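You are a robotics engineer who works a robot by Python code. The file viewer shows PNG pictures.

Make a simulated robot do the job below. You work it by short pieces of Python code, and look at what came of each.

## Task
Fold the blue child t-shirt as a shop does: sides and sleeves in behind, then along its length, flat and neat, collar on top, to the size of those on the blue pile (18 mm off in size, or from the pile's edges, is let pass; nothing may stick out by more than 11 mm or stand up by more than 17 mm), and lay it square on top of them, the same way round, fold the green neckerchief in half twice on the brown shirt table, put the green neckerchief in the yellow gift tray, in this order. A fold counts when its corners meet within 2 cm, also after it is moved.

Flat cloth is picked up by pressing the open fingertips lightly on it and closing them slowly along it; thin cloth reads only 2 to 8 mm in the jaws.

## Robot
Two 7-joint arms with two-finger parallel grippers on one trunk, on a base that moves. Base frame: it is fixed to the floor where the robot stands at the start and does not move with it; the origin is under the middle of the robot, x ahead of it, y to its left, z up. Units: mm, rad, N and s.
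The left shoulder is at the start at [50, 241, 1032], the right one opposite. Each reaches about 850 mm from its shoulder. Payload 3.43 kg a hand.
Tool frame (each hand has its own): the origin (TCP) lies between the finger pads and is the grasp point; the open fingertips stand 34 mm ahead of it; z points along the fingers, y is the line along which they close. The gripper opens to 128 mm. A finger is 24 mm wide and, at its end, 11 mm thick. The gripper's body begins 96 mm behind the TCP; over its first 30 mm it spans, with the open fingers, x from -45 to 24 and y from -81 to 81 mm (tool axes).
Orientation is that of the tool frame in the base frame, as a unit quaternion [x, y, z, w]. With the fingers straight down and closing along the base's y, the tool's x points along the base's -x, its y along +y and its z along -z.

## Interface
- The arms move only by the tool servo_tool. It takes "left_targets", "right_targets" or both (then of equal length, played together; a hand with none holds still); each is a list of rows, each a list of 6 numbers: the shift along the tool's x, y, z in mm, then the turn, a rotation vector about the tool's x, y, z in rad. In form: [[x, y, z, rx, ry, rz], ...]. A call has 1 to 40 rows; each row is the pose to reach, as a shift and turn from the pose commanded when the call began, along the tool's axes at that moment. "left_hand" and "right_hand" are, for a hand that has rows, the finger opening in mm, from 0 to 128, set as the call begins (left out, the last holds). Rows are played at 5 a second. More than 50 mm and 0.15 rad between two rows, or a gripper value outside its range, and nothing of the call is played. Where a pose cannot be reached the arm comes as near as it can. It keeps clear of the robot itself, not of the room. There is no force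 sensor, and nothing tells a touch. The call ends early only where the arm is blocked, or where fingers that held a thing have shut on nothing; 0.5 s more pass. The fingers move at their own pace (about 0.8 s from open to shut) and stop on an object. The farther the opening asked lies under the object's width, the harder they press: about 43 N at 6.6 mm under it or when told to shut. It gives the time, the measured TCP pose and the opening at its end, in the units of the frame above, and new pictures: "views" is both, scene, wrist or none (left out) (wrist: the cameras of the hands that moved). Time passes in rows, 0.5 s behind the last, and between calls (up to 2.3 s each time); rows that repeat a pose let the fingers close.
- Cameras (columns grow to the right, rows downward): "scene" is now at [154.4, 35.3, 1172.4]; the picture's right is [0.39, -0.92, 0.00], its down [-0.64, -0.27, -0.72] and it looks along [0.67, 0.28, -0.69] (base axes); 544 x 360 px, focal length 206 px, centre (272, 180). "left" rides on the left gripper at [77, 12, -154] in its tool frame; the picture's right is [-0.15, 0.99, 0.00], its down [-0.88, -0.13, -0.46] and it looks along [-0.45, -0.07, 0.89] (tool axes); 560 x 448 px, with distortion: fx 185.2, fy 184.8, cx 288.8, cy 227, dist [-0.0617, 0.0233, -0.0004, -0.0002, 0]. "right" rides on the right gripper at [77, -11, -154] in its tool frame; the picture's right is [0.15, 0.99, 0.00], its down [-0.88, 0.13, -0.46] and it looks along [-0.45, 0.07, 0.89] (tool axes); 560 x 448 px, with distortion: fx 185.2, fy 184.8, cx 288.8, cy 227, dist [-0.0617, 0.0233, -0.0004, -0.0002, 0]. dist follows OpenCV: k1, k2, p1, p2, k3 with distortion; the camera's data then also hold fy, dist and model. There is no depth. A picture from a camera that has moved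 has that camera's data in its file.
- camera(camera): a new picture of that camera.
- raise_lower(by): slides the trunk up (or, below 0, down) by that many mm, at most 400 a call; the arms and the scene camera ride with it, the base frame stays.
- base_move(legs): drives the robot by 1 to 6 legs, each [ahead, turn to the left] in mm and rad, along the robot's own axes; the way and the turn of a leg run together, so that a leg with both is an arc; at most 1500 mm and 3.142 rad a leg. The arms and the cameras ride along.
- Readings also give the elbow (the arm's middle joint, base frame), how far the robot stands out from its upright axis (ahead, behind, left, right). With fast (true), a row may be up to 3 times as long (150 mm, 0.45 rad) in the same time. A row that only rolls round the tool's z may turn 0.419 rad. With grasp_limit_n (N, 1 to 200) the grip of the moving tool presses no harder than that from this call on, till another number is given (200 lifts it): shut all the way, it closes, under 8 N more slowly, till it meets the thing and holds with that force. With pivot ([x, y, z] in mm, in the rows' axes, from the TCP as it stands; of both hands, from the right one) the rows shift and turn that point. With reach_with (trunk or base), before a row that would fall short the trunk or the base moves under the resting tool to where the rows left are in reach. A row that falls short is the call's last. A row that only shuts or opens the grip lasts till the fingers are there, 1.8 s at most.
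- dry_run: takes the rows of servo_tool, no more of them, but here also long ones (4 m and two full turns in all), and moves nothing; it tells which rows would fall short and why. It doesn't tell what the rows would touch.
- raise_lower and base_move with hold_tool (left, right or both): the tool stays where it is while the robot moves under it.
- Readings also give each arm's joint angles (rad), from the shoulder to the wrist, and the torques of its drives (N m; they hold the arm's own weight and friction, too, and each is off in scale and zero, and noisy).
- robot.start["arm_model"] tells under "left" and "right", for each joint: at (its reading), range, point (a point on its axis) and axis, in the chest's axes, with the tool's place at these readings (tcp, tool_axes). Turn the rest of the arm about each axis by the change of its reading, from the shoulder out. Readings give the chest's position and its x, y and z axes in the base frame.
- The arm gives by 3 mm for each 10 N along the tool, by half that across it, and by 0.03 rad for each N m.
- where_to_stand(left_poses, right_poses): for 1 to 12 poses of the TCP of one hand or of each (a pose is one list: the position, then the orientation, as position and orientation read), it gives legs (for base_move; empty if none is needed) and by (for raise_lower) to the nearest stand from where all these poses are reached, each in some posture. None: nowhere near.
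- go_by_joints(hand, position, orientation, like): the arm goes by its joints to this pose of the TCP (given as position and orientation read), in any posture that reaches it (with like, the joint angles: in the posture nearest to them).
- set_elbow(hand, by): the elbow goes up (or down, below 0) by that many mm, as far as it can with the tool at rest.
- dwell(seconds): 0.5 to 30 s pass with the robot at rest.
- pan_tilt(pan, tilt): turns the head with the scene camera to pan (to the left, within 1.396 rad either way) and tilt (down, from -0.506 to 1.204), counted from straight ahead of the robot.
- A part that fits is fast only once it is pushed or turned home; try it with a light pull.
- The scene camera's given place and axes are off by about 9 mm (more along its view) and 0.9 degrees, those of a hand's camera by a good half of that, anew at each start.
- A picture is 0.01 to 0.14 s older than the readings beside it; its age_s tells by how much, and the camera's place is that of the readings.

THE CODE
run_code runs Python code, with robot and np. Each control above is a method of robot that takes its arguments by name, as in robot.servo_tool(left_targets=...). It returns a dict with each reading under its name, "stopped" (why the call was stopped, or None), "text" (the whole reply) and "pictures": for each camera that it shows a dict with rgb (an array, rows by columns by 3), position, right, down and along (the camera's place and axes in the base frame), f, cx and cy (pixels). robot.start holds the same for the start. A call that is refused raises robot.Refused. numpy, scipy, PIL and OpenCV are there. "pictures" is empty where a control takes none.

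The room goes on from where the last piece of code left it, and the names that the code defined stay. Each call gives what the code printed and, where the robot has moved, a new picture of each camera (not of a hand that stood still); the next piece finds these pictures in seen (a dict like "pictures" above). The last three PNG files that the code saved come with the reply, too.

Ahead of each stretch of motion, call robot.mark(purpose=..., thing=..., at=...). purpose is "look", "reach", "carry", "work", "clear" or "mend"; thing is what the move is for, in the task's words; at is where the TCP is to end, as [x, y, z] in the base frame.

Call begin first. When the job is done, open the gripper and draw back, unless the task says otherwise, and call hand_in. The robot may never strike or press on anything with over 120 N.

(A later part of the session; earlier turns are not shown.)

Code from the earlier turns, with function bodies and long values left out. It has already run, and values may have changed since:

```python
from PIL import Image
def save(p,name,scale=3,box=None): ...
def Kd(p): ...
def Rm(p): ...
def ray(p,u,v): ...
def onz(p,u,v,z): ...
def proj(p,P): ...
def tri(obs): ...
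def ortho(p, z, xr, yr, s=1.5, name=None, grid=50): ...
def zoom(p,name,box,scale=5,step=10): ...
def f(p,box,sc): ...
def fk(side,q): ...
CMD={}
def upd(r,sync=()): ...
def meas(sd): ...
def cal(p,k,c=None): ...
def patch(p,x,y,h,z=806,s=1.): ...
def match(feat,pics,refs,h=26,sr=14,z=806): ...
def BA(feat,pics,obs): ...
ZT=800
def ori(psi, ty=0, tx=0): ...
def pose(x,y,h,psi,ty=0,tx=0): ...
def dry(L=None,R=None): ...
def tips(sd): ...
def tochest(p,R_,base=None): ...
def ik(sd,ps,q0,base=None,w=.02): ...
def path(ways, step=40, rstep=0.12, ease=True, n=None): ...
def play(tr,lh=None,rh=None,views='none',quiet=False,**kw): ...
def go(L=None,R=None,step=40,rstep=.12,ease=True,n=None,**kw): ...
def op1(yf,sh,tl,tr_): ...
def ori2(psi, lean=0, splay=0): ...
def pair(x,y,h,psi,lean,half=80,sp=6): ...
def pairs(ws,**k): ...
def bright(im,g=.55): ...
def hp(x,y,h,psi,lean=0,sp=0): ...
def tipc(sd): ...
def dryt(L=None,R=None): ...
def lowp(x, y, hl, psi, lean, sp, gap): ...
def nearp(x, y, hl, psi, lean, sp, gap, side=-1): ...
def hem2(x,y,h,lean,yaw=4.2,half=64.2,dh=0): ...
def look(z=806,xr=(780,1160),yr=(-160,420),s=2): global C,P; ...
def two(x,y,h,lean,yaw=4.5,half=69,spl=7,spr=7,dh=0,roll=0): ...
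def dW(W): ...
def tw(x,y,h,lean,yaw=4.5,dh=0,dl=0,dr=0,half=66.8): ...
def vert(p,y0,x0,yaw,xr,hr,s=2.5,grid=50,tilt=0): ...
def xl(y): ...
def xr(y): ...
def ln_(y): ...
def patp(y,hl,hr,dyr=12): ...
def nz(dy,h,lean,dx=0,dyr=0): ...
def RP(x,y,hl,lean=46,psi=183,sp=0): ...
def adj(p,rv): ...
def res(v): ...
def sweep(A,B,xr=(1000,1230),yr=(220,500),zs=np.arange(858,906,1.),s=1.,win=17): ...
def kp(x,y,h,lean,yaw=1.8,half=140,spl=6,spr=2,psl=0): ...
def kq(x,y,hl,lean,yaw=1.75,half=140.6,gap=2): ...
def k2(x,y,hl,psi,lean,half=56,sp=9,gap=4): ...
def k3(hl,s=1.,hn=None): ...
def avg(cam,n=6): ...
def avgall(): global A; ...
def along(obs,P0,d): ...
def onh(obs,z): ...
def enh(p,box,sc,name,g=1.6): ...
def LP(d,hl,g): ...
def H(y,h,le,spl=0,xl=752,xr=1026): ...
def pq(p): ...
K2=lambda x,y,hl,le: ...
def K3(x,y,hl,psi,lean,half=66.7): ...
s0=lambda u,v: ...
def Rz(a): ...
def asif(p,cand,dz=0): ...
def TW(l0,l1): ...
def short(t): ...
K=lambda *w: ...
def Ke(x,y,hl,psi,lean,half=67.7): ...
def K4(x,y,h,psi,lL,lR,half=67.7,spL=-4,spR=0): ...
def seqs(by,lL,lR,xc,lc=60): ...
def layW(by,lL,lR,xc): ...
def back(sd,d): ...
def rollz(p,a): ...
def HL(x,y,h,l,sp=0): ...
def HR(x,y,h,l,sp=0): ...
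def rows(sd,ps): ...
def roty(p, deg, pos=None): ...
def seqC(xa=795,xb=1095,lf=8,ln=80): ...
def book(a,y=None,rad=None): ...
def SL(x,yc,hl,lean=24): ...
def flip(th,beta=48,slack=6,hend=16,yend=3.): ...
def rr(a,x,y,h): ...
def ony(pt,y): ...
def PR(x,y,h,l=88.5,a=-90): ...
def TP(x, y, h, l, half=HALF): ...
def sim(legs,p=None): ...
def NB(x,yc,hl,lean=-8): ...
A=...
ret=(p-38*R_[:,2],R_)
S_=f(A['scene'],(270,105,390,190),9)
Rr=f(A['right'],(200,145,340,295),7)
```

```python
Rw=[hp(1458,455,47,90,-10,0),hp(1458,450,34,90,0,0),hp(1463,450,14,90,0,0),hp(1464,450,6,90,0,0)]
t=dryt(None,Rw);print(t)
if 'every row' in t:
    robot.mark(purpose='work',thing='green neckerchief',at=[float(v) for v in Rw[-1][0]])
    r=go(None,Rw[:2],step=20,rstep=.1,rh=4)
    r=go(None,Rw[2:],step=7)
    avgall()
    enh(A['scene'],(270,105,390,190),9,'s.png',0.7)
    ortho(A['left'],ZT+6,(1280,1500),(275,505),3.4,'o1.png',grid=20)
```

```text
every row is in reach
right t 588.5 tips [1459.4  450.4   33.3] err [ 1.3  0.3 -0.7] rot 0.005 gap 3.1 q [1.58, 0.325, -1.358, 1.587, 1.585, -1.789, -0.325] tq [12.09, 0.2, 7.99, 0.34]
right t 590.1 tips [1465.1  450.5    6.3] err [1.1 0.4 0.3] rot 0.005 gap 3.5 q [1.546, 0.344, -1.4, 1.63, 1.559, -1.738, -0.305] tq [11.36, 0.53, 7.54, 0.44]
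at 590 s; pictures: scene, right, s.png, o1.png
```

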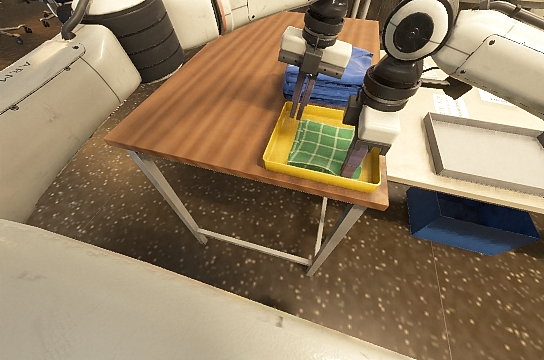

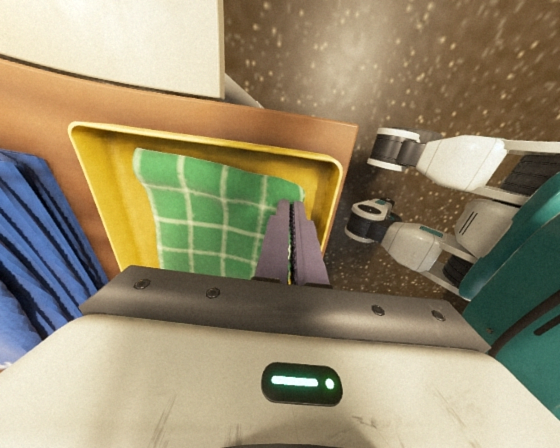

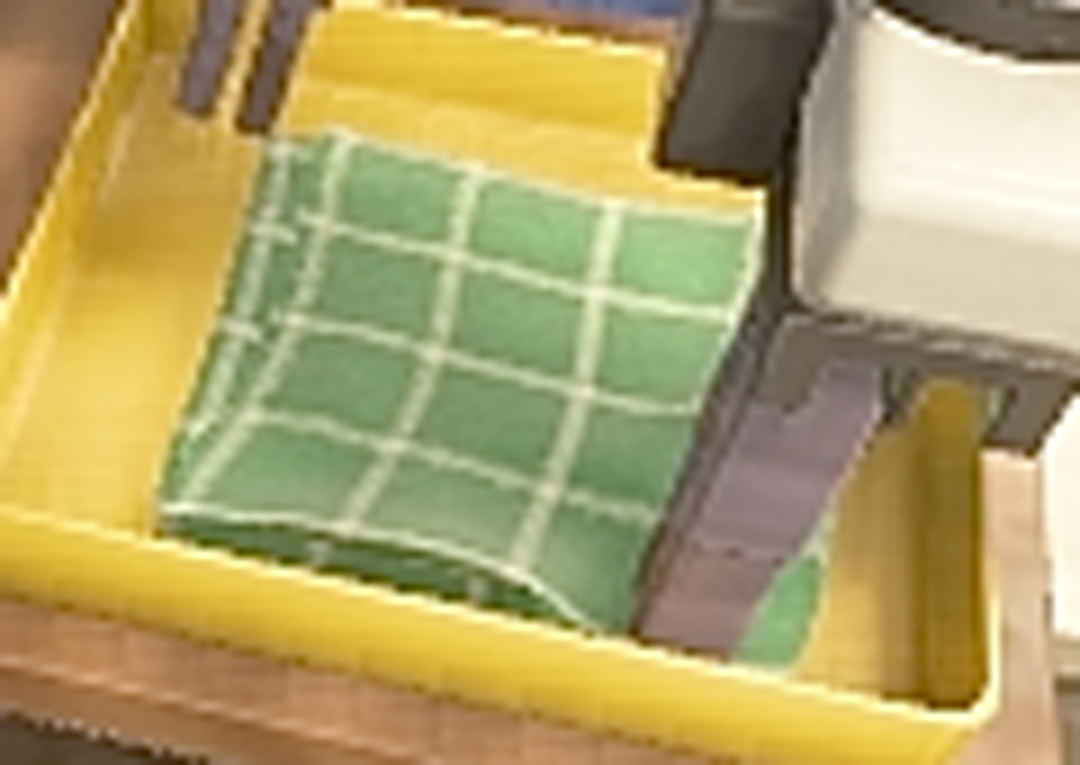

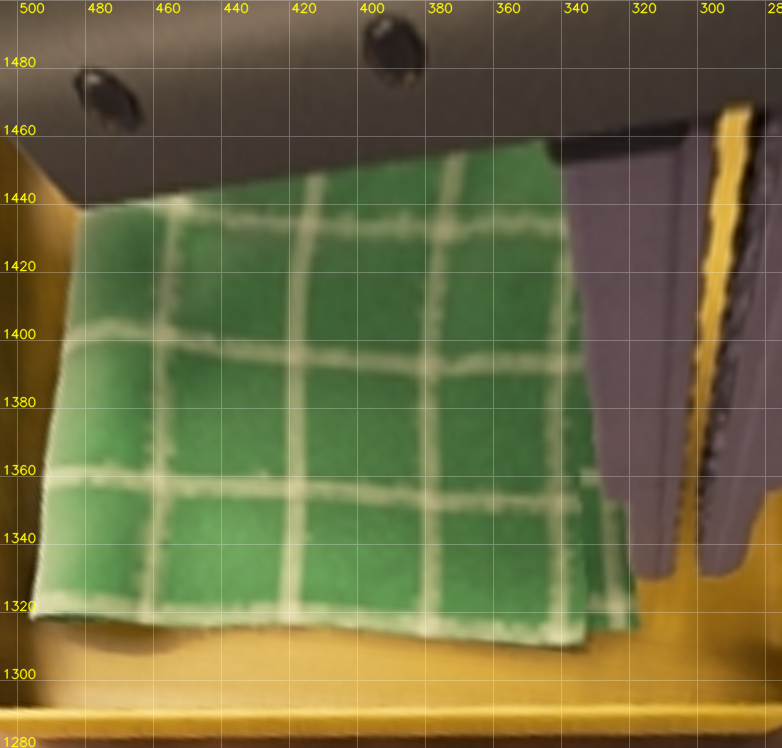

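```python
Rw=[hp(1464,450,3.8,90,0,0),hp(1463,446,22,90,0,0),hp(1462,405,32,90,0,0),hp(1464,397,22,90,0,0),hp(1466,396,3.8,90,0,0),hp(1464,400,26,90,0,0),hp(1400,470,40,90,0,0),hp(1340,486,32,90,0,0)]
t=dryt(None,Rw);print(t)
if 'every row' in t:
    robot.mark(purpose='work',thing='green neckerchief',at=[float(v) for v in Rw[4][0]])
    r=play({'right':[Rw[0]]*2})
    r=go(None,Rw[1:4],step=18)
    r=go(None,Rw[4:5],step=8)
    avgall()
    enh(A['scene'],(270,105,390,190),9,'s.png',0.7)
```

```text
every row is in reach
right t 590.5 tips [1464.9  450.5    5.9] err [0.9 0.4 2.1] rot 0.004 gap 3.1 q [1.545, 0.344, -1.4, 1.632, 1.555, -1.737, -0.304] tq [9.37, 0.13, 5.41, -0.05]
right t 592.1 tips [1465.2  396.9   21.3] err [ 1.2 -0.2 -0.7] rot 0.005 gap 3.1 q [1.576, 0.175, -1.388, 1.499, 1.562, -1.759, -0.267] tq [12.16, 0.35, 8.0, 0.15]
right t 593.1 tips [1466.8  396.5    5.9] err [0.8 0.4 2.1] rot 0.004 gap 3.5 q [1.548, 0.18, -1.403, 1.517, 1.538, -1.737, -0.257] tq [10.39, -0.1, 6.26, 0.65]
at 593 s; pictures: scene, right, s.png
```

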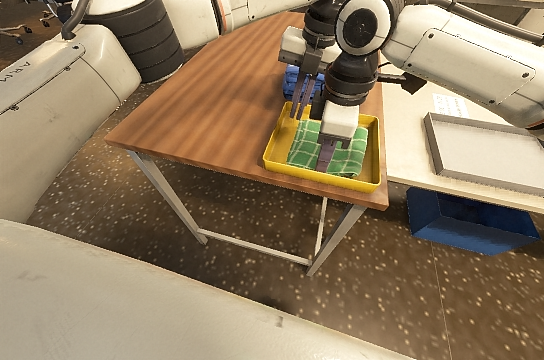

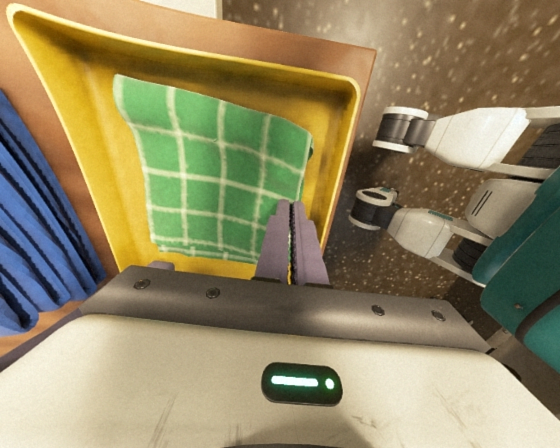

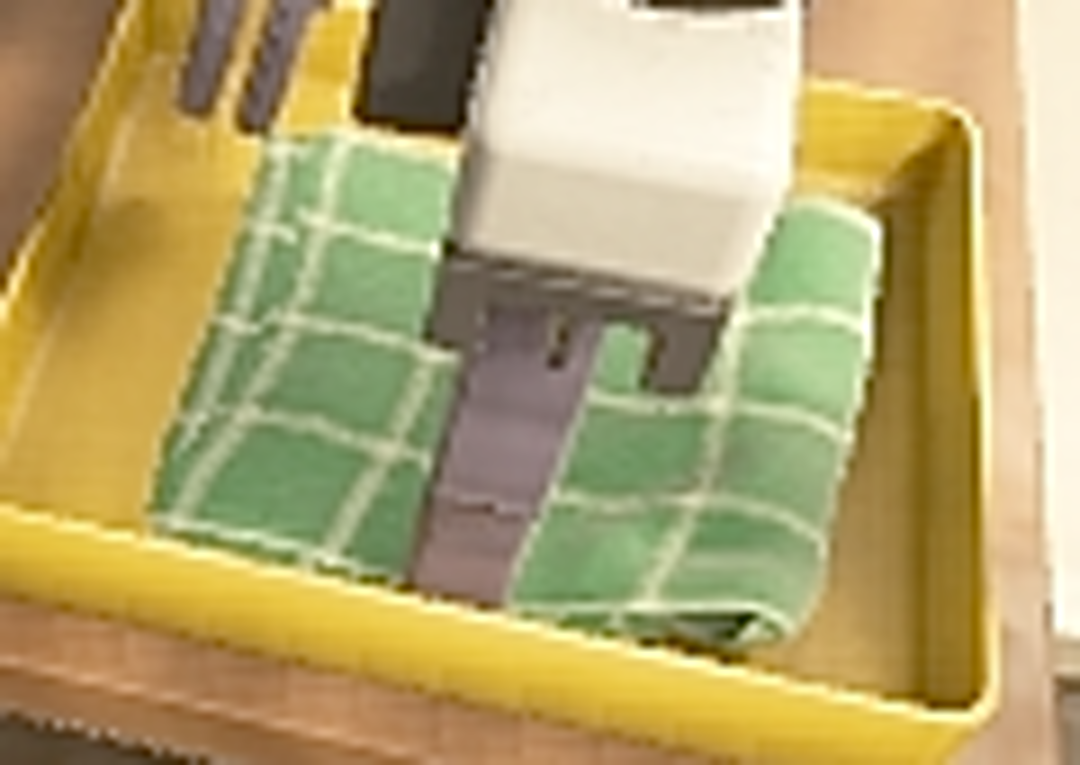

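```python
Rw=[hp(1464,400,26,90,0,0),hp(1420,460,42,90,0,0),hp(1352,486,34,90,0,0)]
robot.mark(purpose='reach',thing='green neckerchief',at=[float(v) for v in Rw[-1][0]])
r=go(None,Rw[:1],step=16,quiet=True)
r=go(None,Rw[1:],step=32,rh=36)
avgall()
enh(A['scene'],(270,105,390,190),9,'s.png',0.7)
ortho(A['left'],ZT+6,(1280,1500),(275,505),3.4,'o1.png',grid=20)
ortho(A['right'],ZT+6,(1280,1500),(275,505),3.4,'o3.png',grid=20)
```

```text
right t 595.8 tips [1353.5  486.    33.5] err [ 1.4 -0.1 -0.5] rot 0.005 gap 36.3 q [1.62, 0.227, -1.389, 1.082, 1.524, -1.768, -0.735] tq [14.02, 0.68, 6.72, 0.59]
at 596 s; pictures: scene, right, s.png, o1.png, o3.png
```

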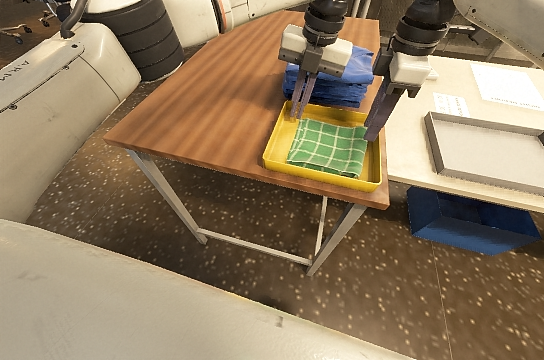

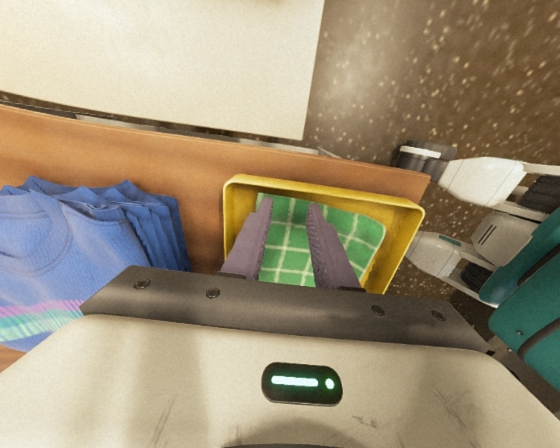

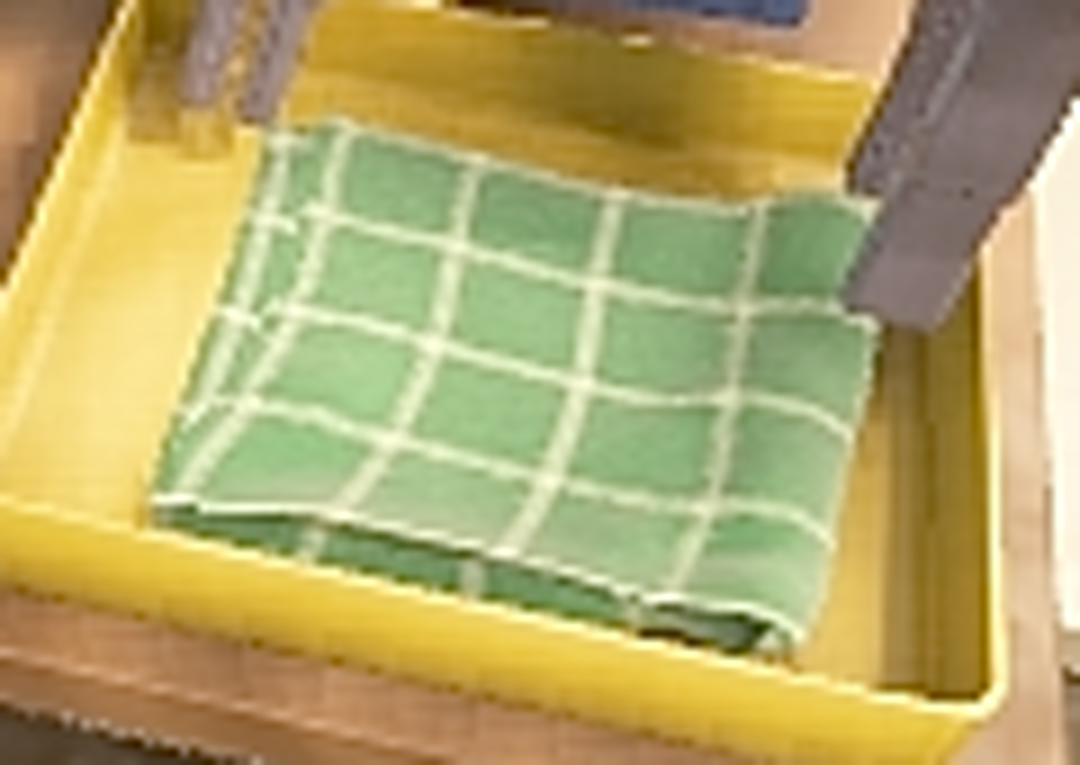

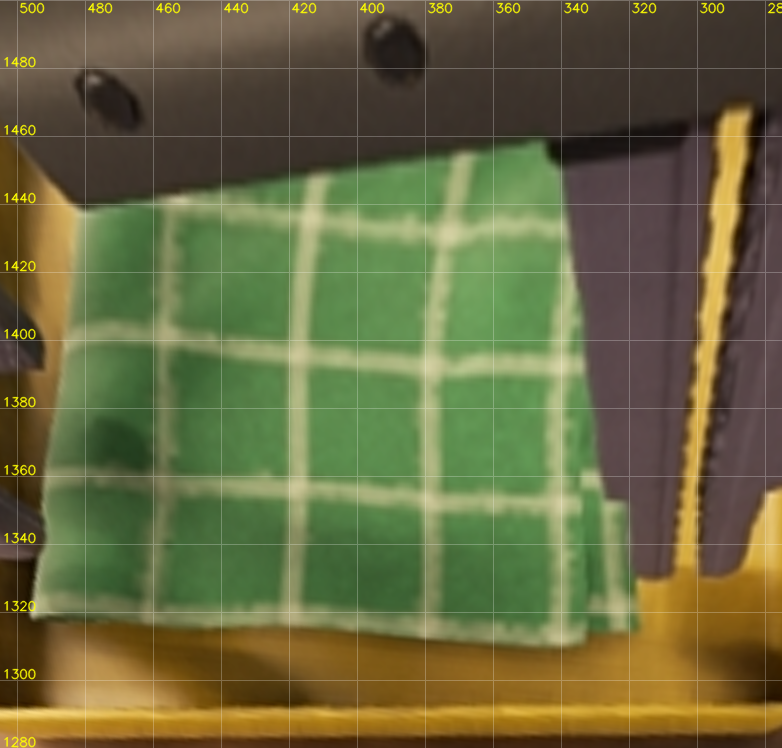

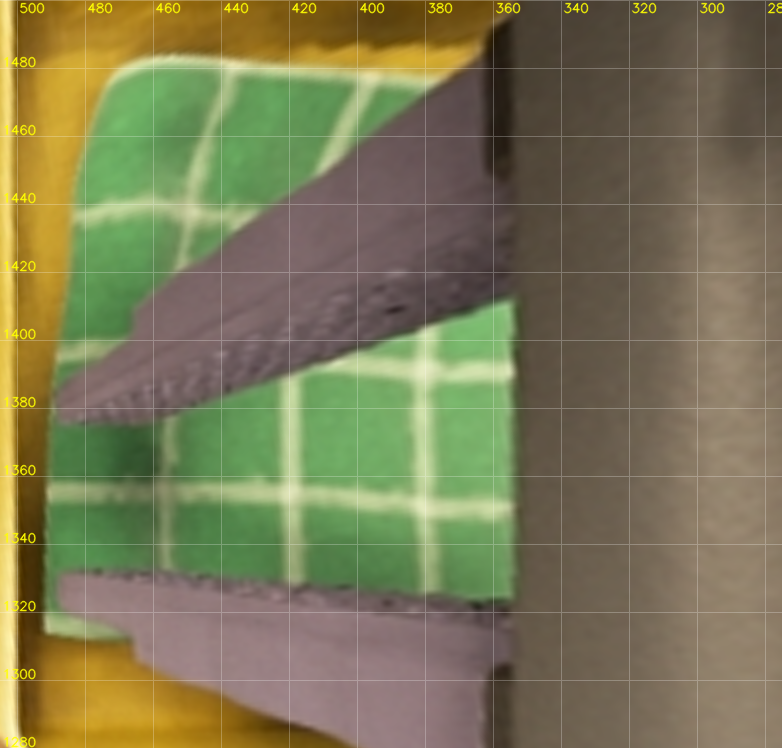

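```python
robot.mark(purpose='mend',thing='green neckerchief',at=[float(v) for v in NB(1330,334,4.5)[0]])
r=go([NB(1330,321.5,10),NB(1330,321.5,4.5)],step=8)
r=go([NB(1330,334,4.5)],step=3.5)
A2={k:dict(v) for k,v in A.items()}
avgall()
enh(A['scene'],(270,105,390,190),9,'s.png',0.7)
ortho(A['left'],ZT+6,(1280,1500),(275,505),3.4,'o1.png',grid=20)
ortho(A['right'],ZT+6,(1280,1500),(275,505),3.4,'o3.png',grid=20)
```

```text
left t 596.7 tips [1330.7  308.7    7.5] err [ 0.6 -0.1  1.3] rot 0.007 gap 5.1 q [1.637, 0.108, -1.524, 0.895, 1.491, -1.758, -2.342] tq [20.58, -0.3, 3.08, -0.36]
left t 597.9 tips [1330.1  320.4    7.5] err [ 0.  -0.9  1.3] rot 0.007 gap 5.1 q [1.635, 0.07, -1.522, 0.853, 1.487, -1.758, -2.344] tq [20.7, -1.04, 2.95, -0.28]
at 598 s; pictures: scene, left, s.png, o1.png, o3.png
```

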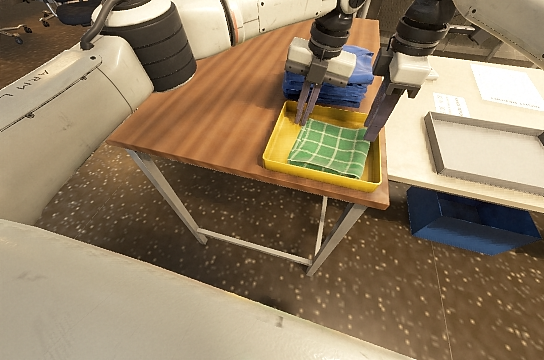

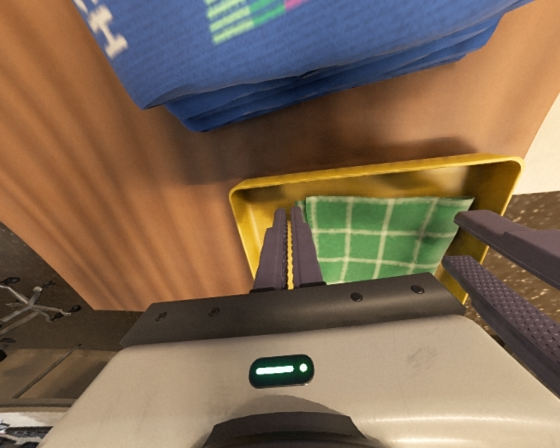

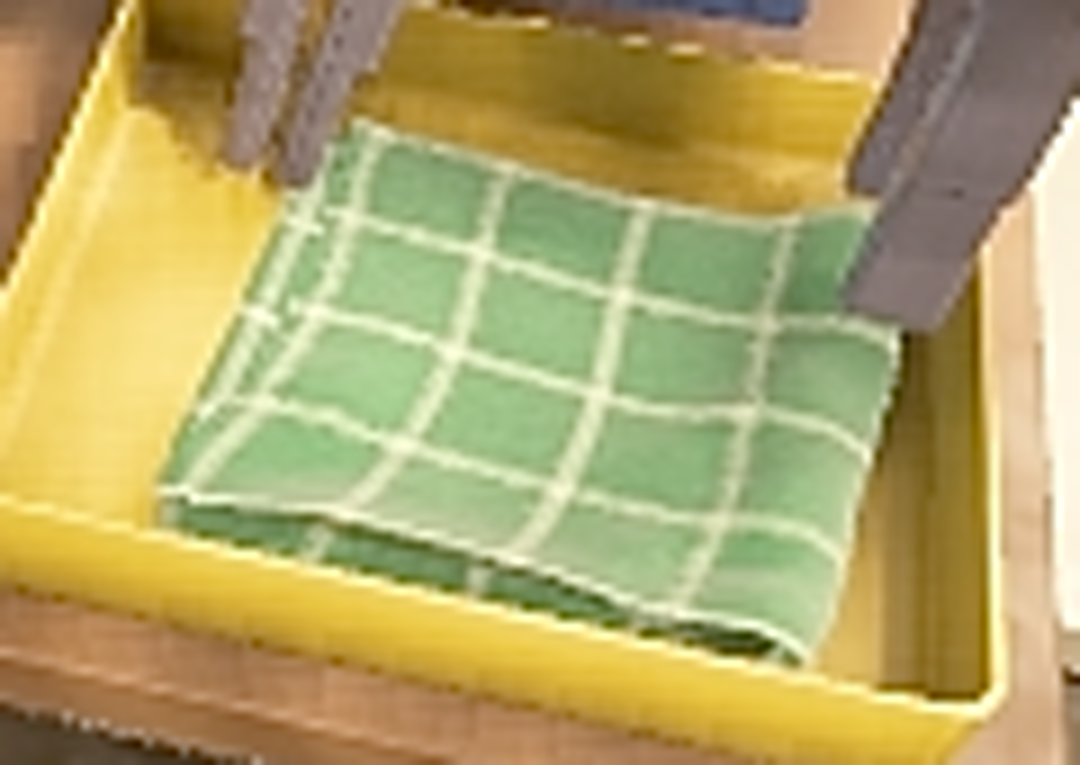

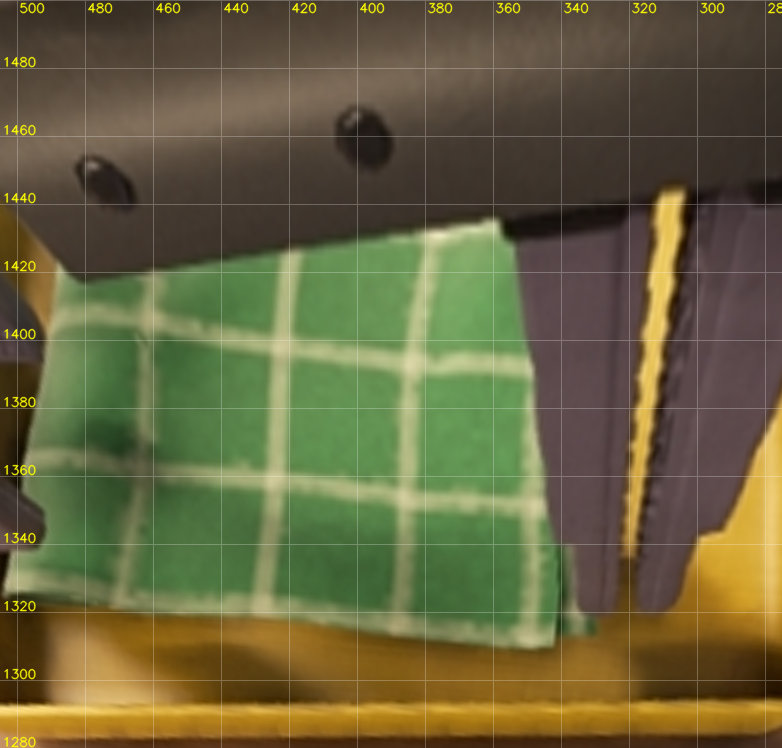

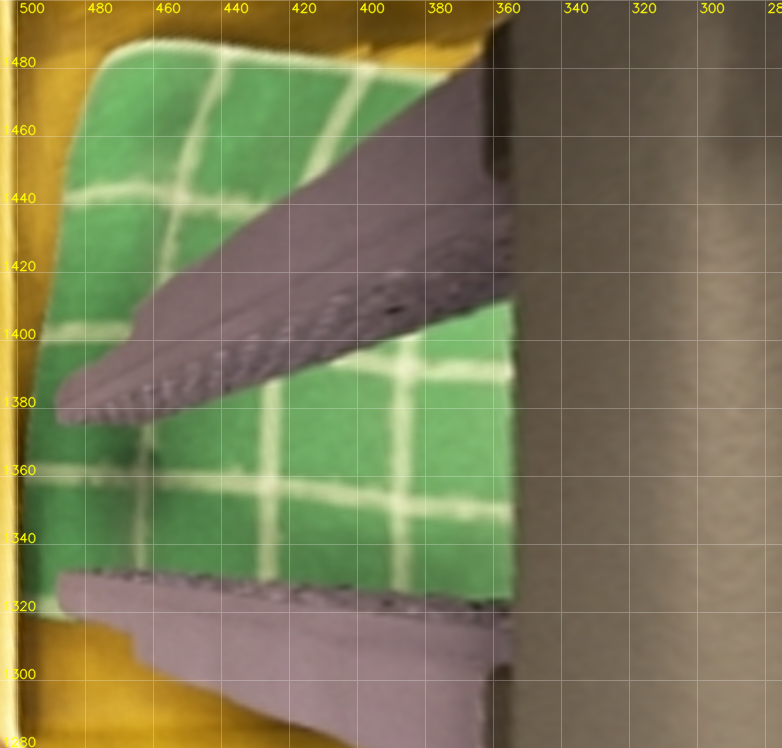

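```python
Rw=[hp(1354,490,19,90,0,0),hp(1354,485,7,90,0,0),hp(1354,485,2.5,90,0,0)]
robot.mark(purpose='work',thing='green neckerchief',at=[float(v) for v in Rw[-1][0]])
r=go(None,Rw,step=6)
avgall()
enh(A['scene'],(270,105,390,190),9,'s.png',0.7)
ortho(A['left'],ZT+6,(1280,1500),(275,505),3.4,'o1.png',grid=20)
enh(A['left'],(250,160,370,260),8,'l.png',1.2)
```

```text
right t 599.5 tips [1355.   485.5    6. ] err [1.  0.5 3.5] rot 0.003 gap 36.3 q [1.566, 0.244, -1.414, 1.124, 1.496, -1.71, -0.716] tq [10.26, 0.0, 5.06, 0.77]
at 600 s; pictures: scene, right, s.png, o1.png, l.png
```

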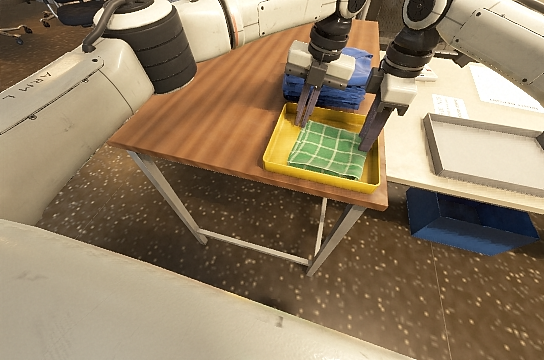

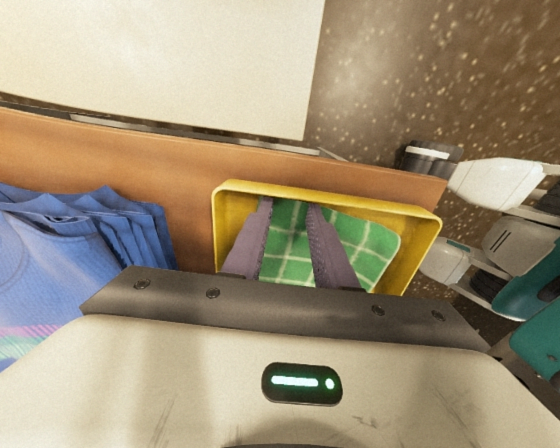

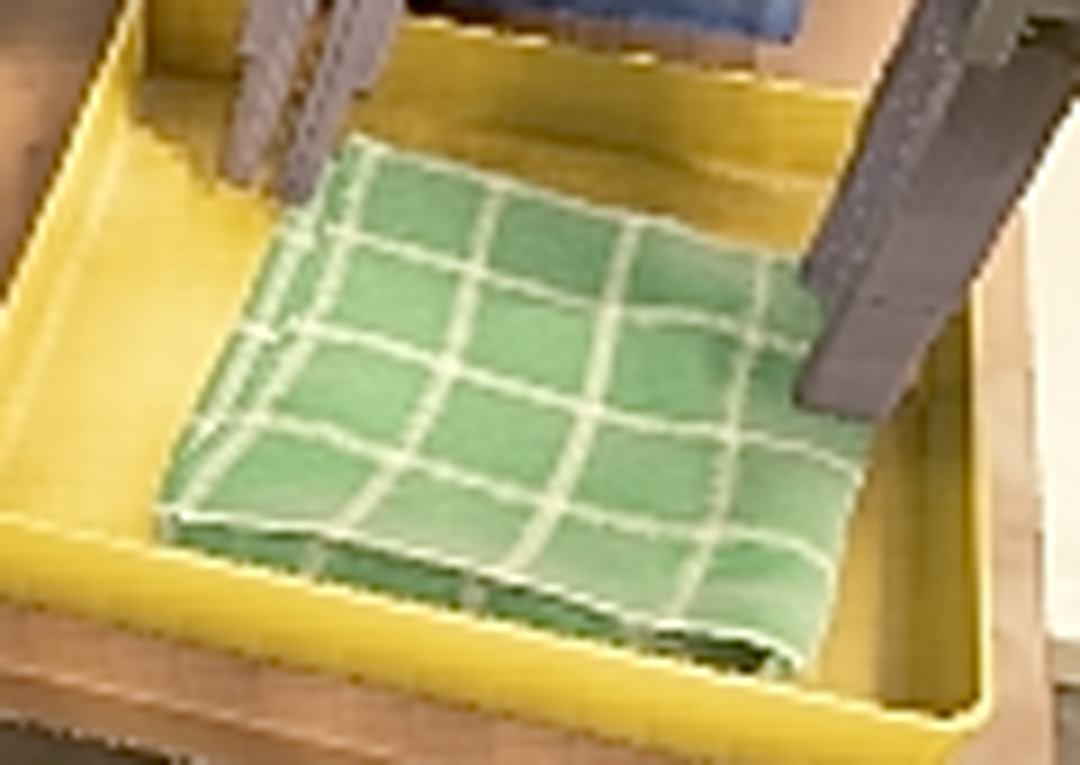

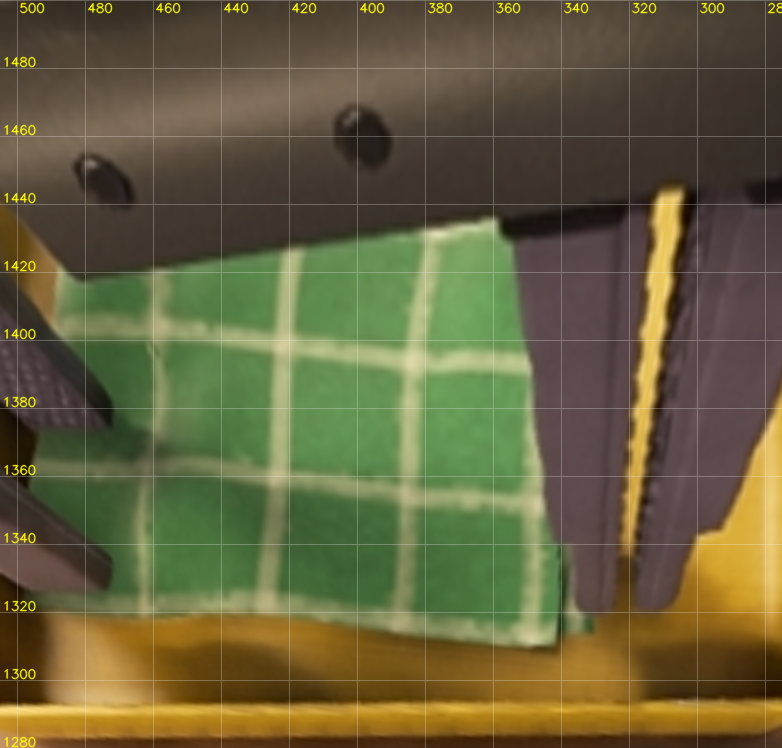

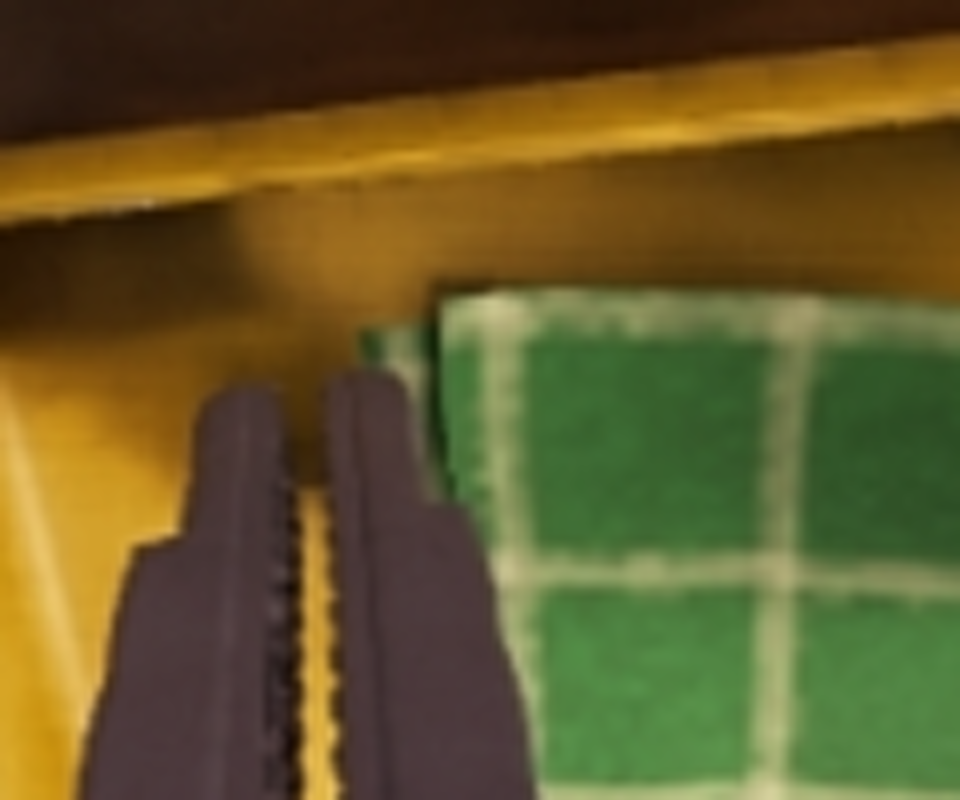

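```python
robot.mark(purpose='work',thing='green neckerchief',at=[float(v) for v in hp(1354,485,0,90,0,0)[0]])
r=play({'right':[hp(1354,485,0,90,0,0)]*4})
robot.mark(purpose='clear',thing='green neckerchief',at=[float(v) for v in hp(1354,485,30,90,0,0)[0]])
r=go(None,[hp(1354,485,30,90,0,0)],step=10)
avgall()
ortho(A['left'],ZT+6,(1280,1500),(275,505),3.4,'o2.png',grid=20)
robot.mark(purpose='clear',thing='green neckerchief',at=[float(v) for v in NB(1332,326,26)[0]])
r=go([NB(1330,333.5,8),NB(1332,326,26)],step=7)
avgall()
enh(A['scene'],(270,105,390,190),9,'s.png',0.7)
ortho(A['left'],ZT+6,(1280,1500),(275,505),3.4,'o1.png',grid=20)
```

```text
right t 600.4 tips [1354.9  485.5    5.9] err [1.  0.5 5.9] rot 0.004 gap 36.3 q [1.566, 0.246, -1.412, 1.124, 1.494, -1.709, -0.716] tq [9.46, -0.22, 3.64, 0.47]
right t 601.7 tips [1355.3  485.4   30.1] err [1.3 0.4 0.1] rot 0.002 gap 36.3 q [1.602, 0.236, -1.389, 1.107, 1.511, -1.756, -0.721] tq [14.39, -0.19, 7.16, 0.24]
left t 603.0 tips [1332.4  313.2   28. ] err [ 0.3 -0.1  0.3] rot 0.007 gap 5.1 q [1.656, 0.094, -1.504, 0.883, 1.492, -1.785, -2.342] tq [23.05, -0.68, 3.37, -0.34]
at 603 s; pictures: scene, right, left, o2.png, s.png, o1.png
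```

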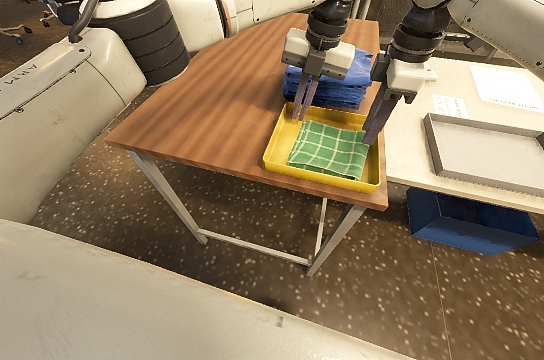

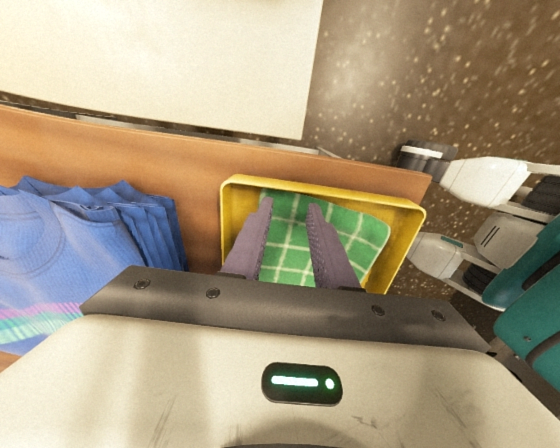

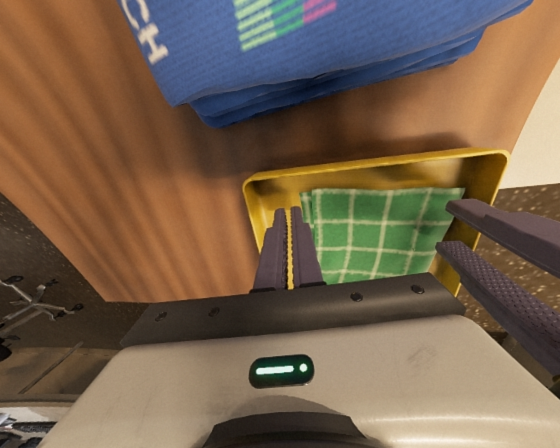

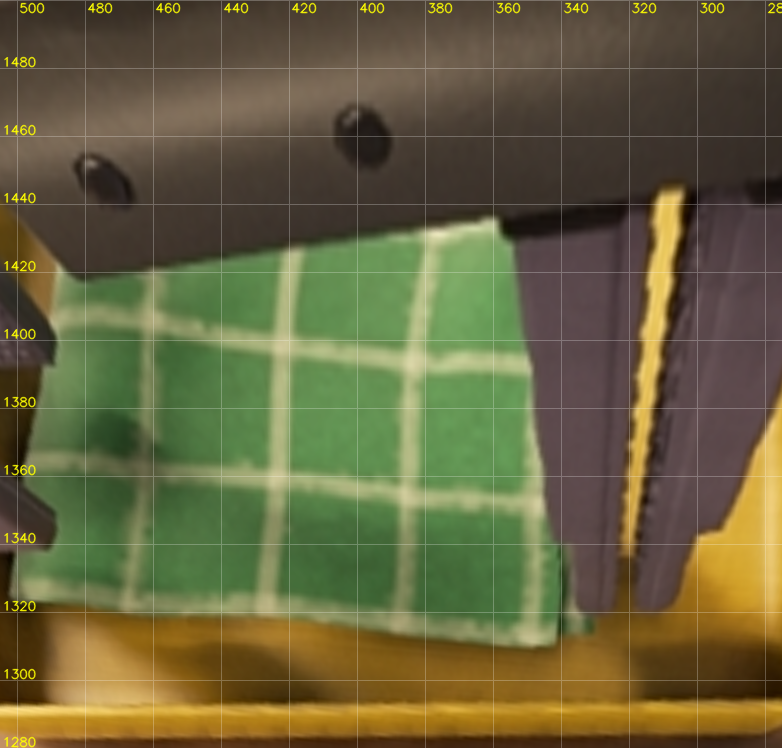

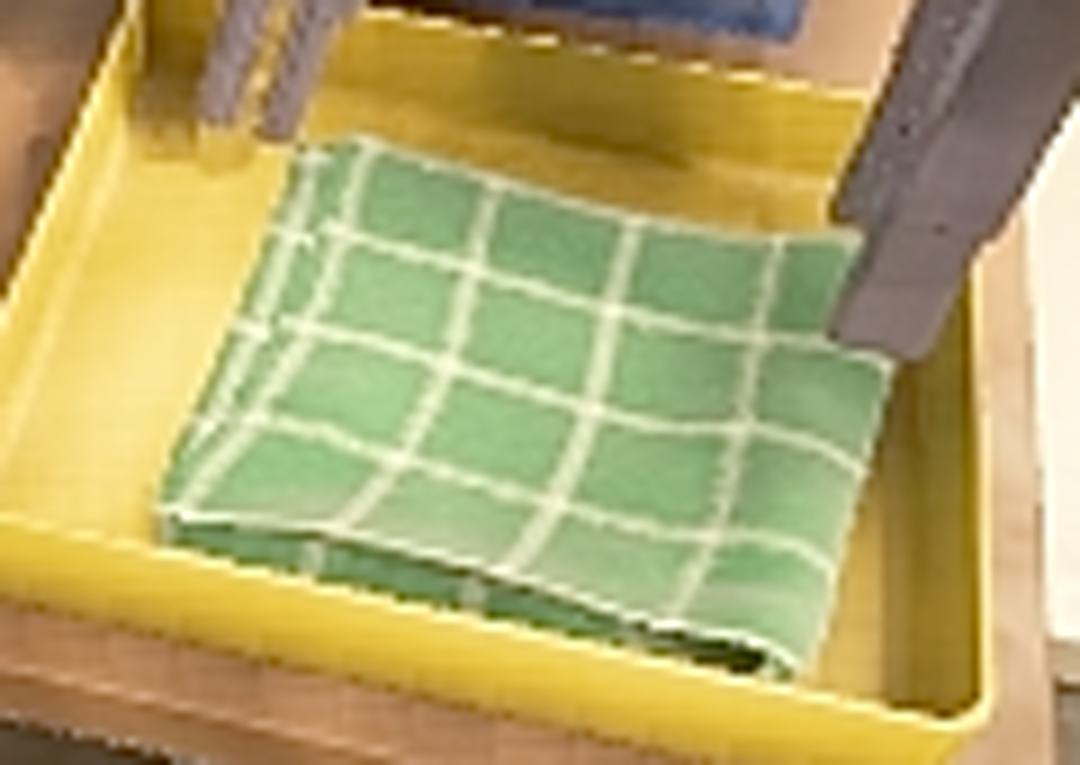

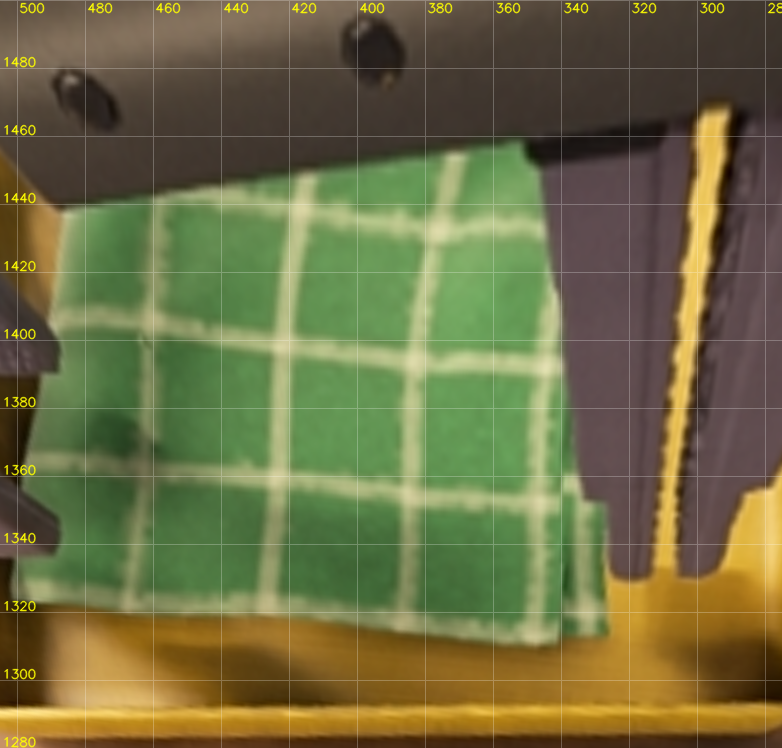

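```python
L16=avg('left',16)
im=ortho(L16,ZT+6,(1295,1345),(315,410),11,None,grid=0).astype(float)/255
im2=ortho(L16,ZT+6,(1295,1345),(410,505),11,None,grid=0).astype(float)/255
Image.fromarray((np.clip(np.vstack([im,im2])*1.25,0,1)**.75*255).astype(np.uint8)).save('e.png')
enh(L16,(292,178,372,228),13,'l.png',0.7)
S16=avg('scene',12)
enh(S16,(280,140,375,188),11,'s.png',0.7)
```

```text
at 603 s; pictures: e.png, l.png, s.png
```

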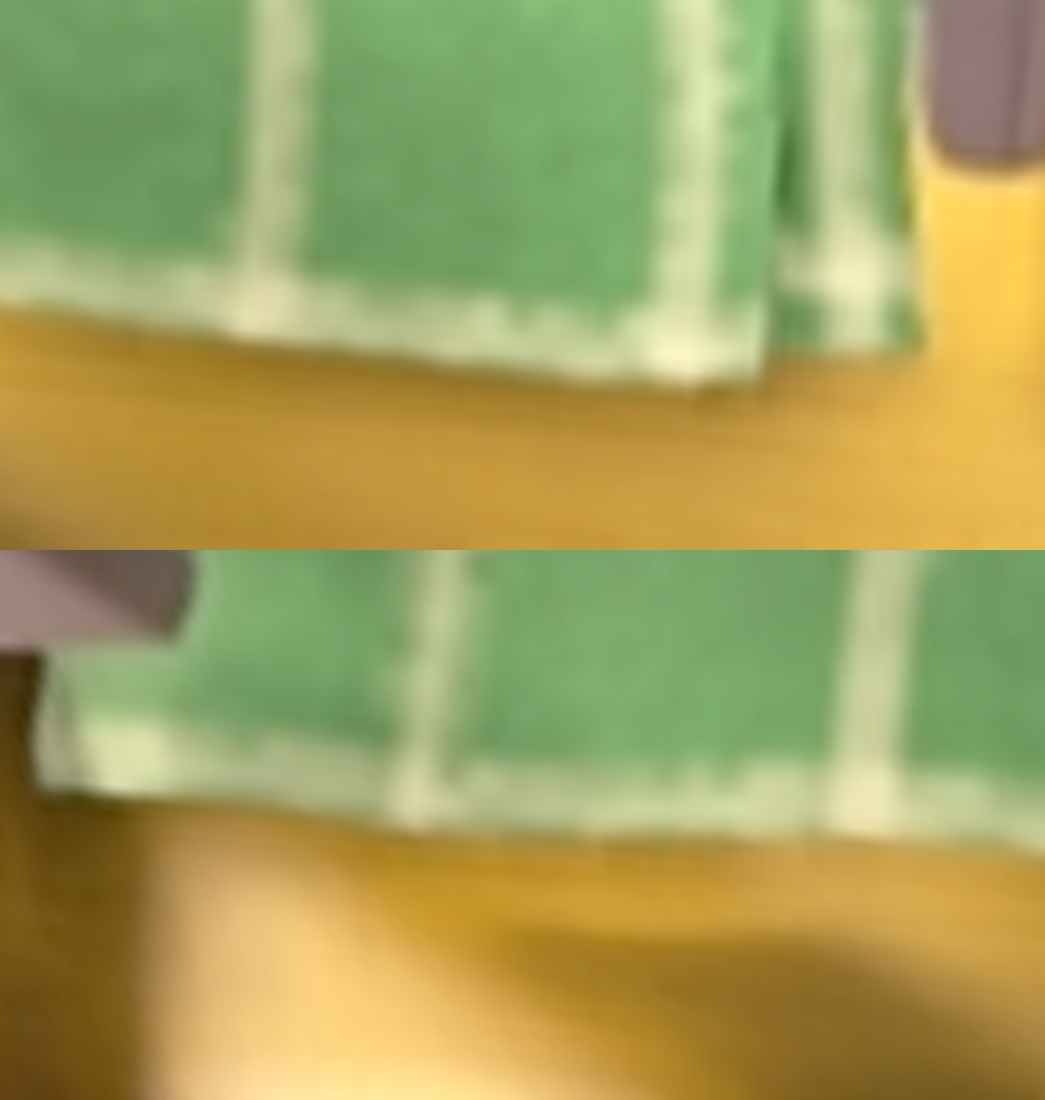

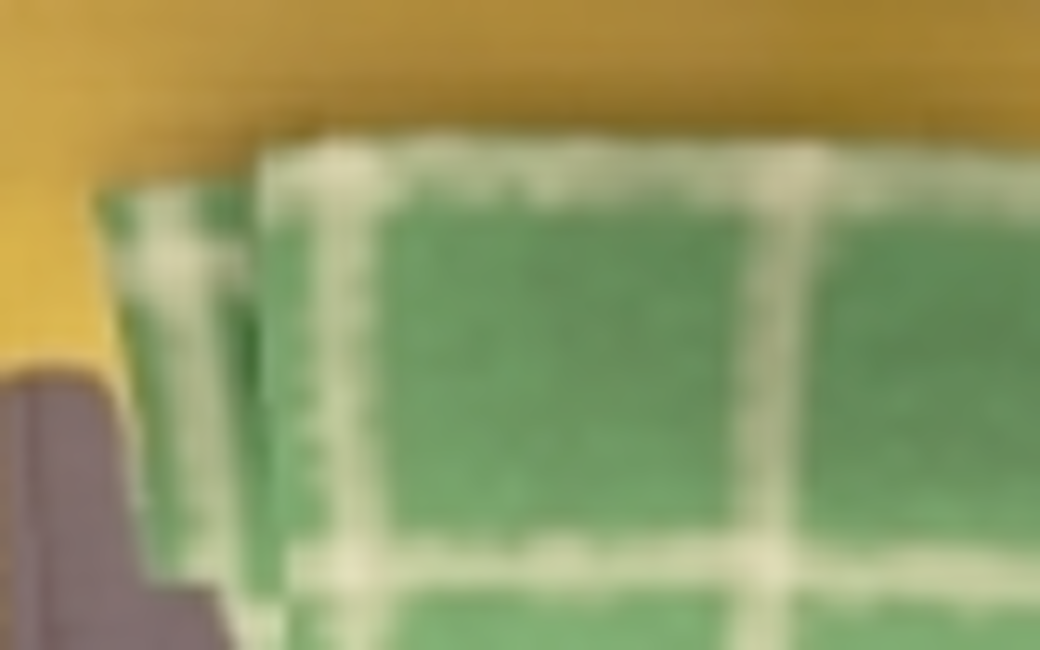

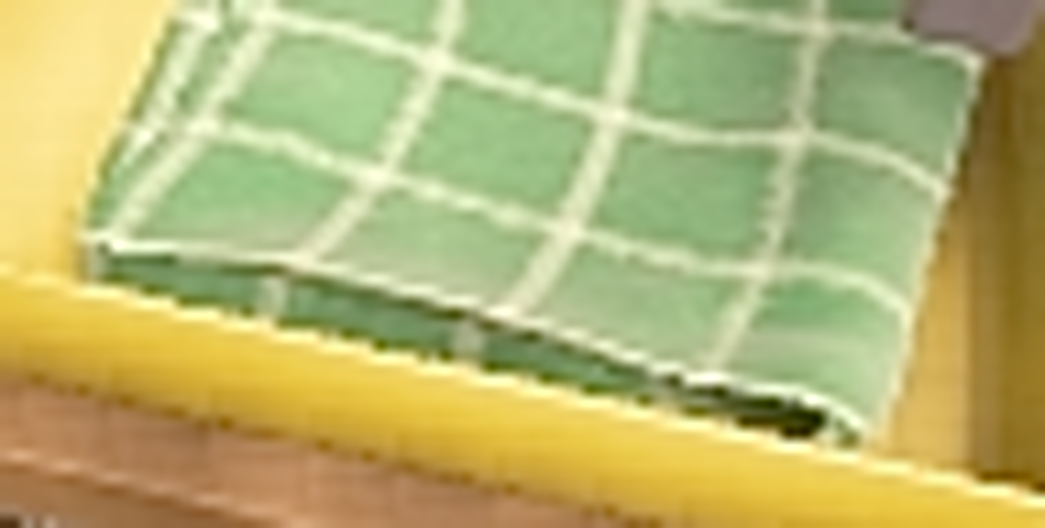

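```python
Rw=[hp(1365,484,62,90,0,0),hp(1475,420,72,90,0,0)]
t=dryt(None,Rw);print(t)
robot.mark(purpose='clear',thing='green neckerchief',at=[float(v) for v in Rw[-1][0]])
r=go(None,Rw[:1],step=30,quiet=True)
r=go(None,Rw[1:],step=38,rh=110)
avgall()
R16=avg('right',12)
ortho(R16,ZT+8,(1280,1510),(275,515),3.8,'o3.png',grid=20)
ortho(A['left'],ZT+6,(1280,1500),(275,505),3.4,'o1.png',grid=20)
```

```text
every row is in reach
right t 605.4 tips [1476.3  420.5   72.2] err [1.4 0.5 0.2] rot 0.003 gap 110.4 q [1.709, 0.253, -1.393, 1.566, 1.703, -1.78, -0.251] tq [11.61, 0.86, 8.32, -0.96]
at 605 s; pictures: scene, right, o3.png, o1.png
```

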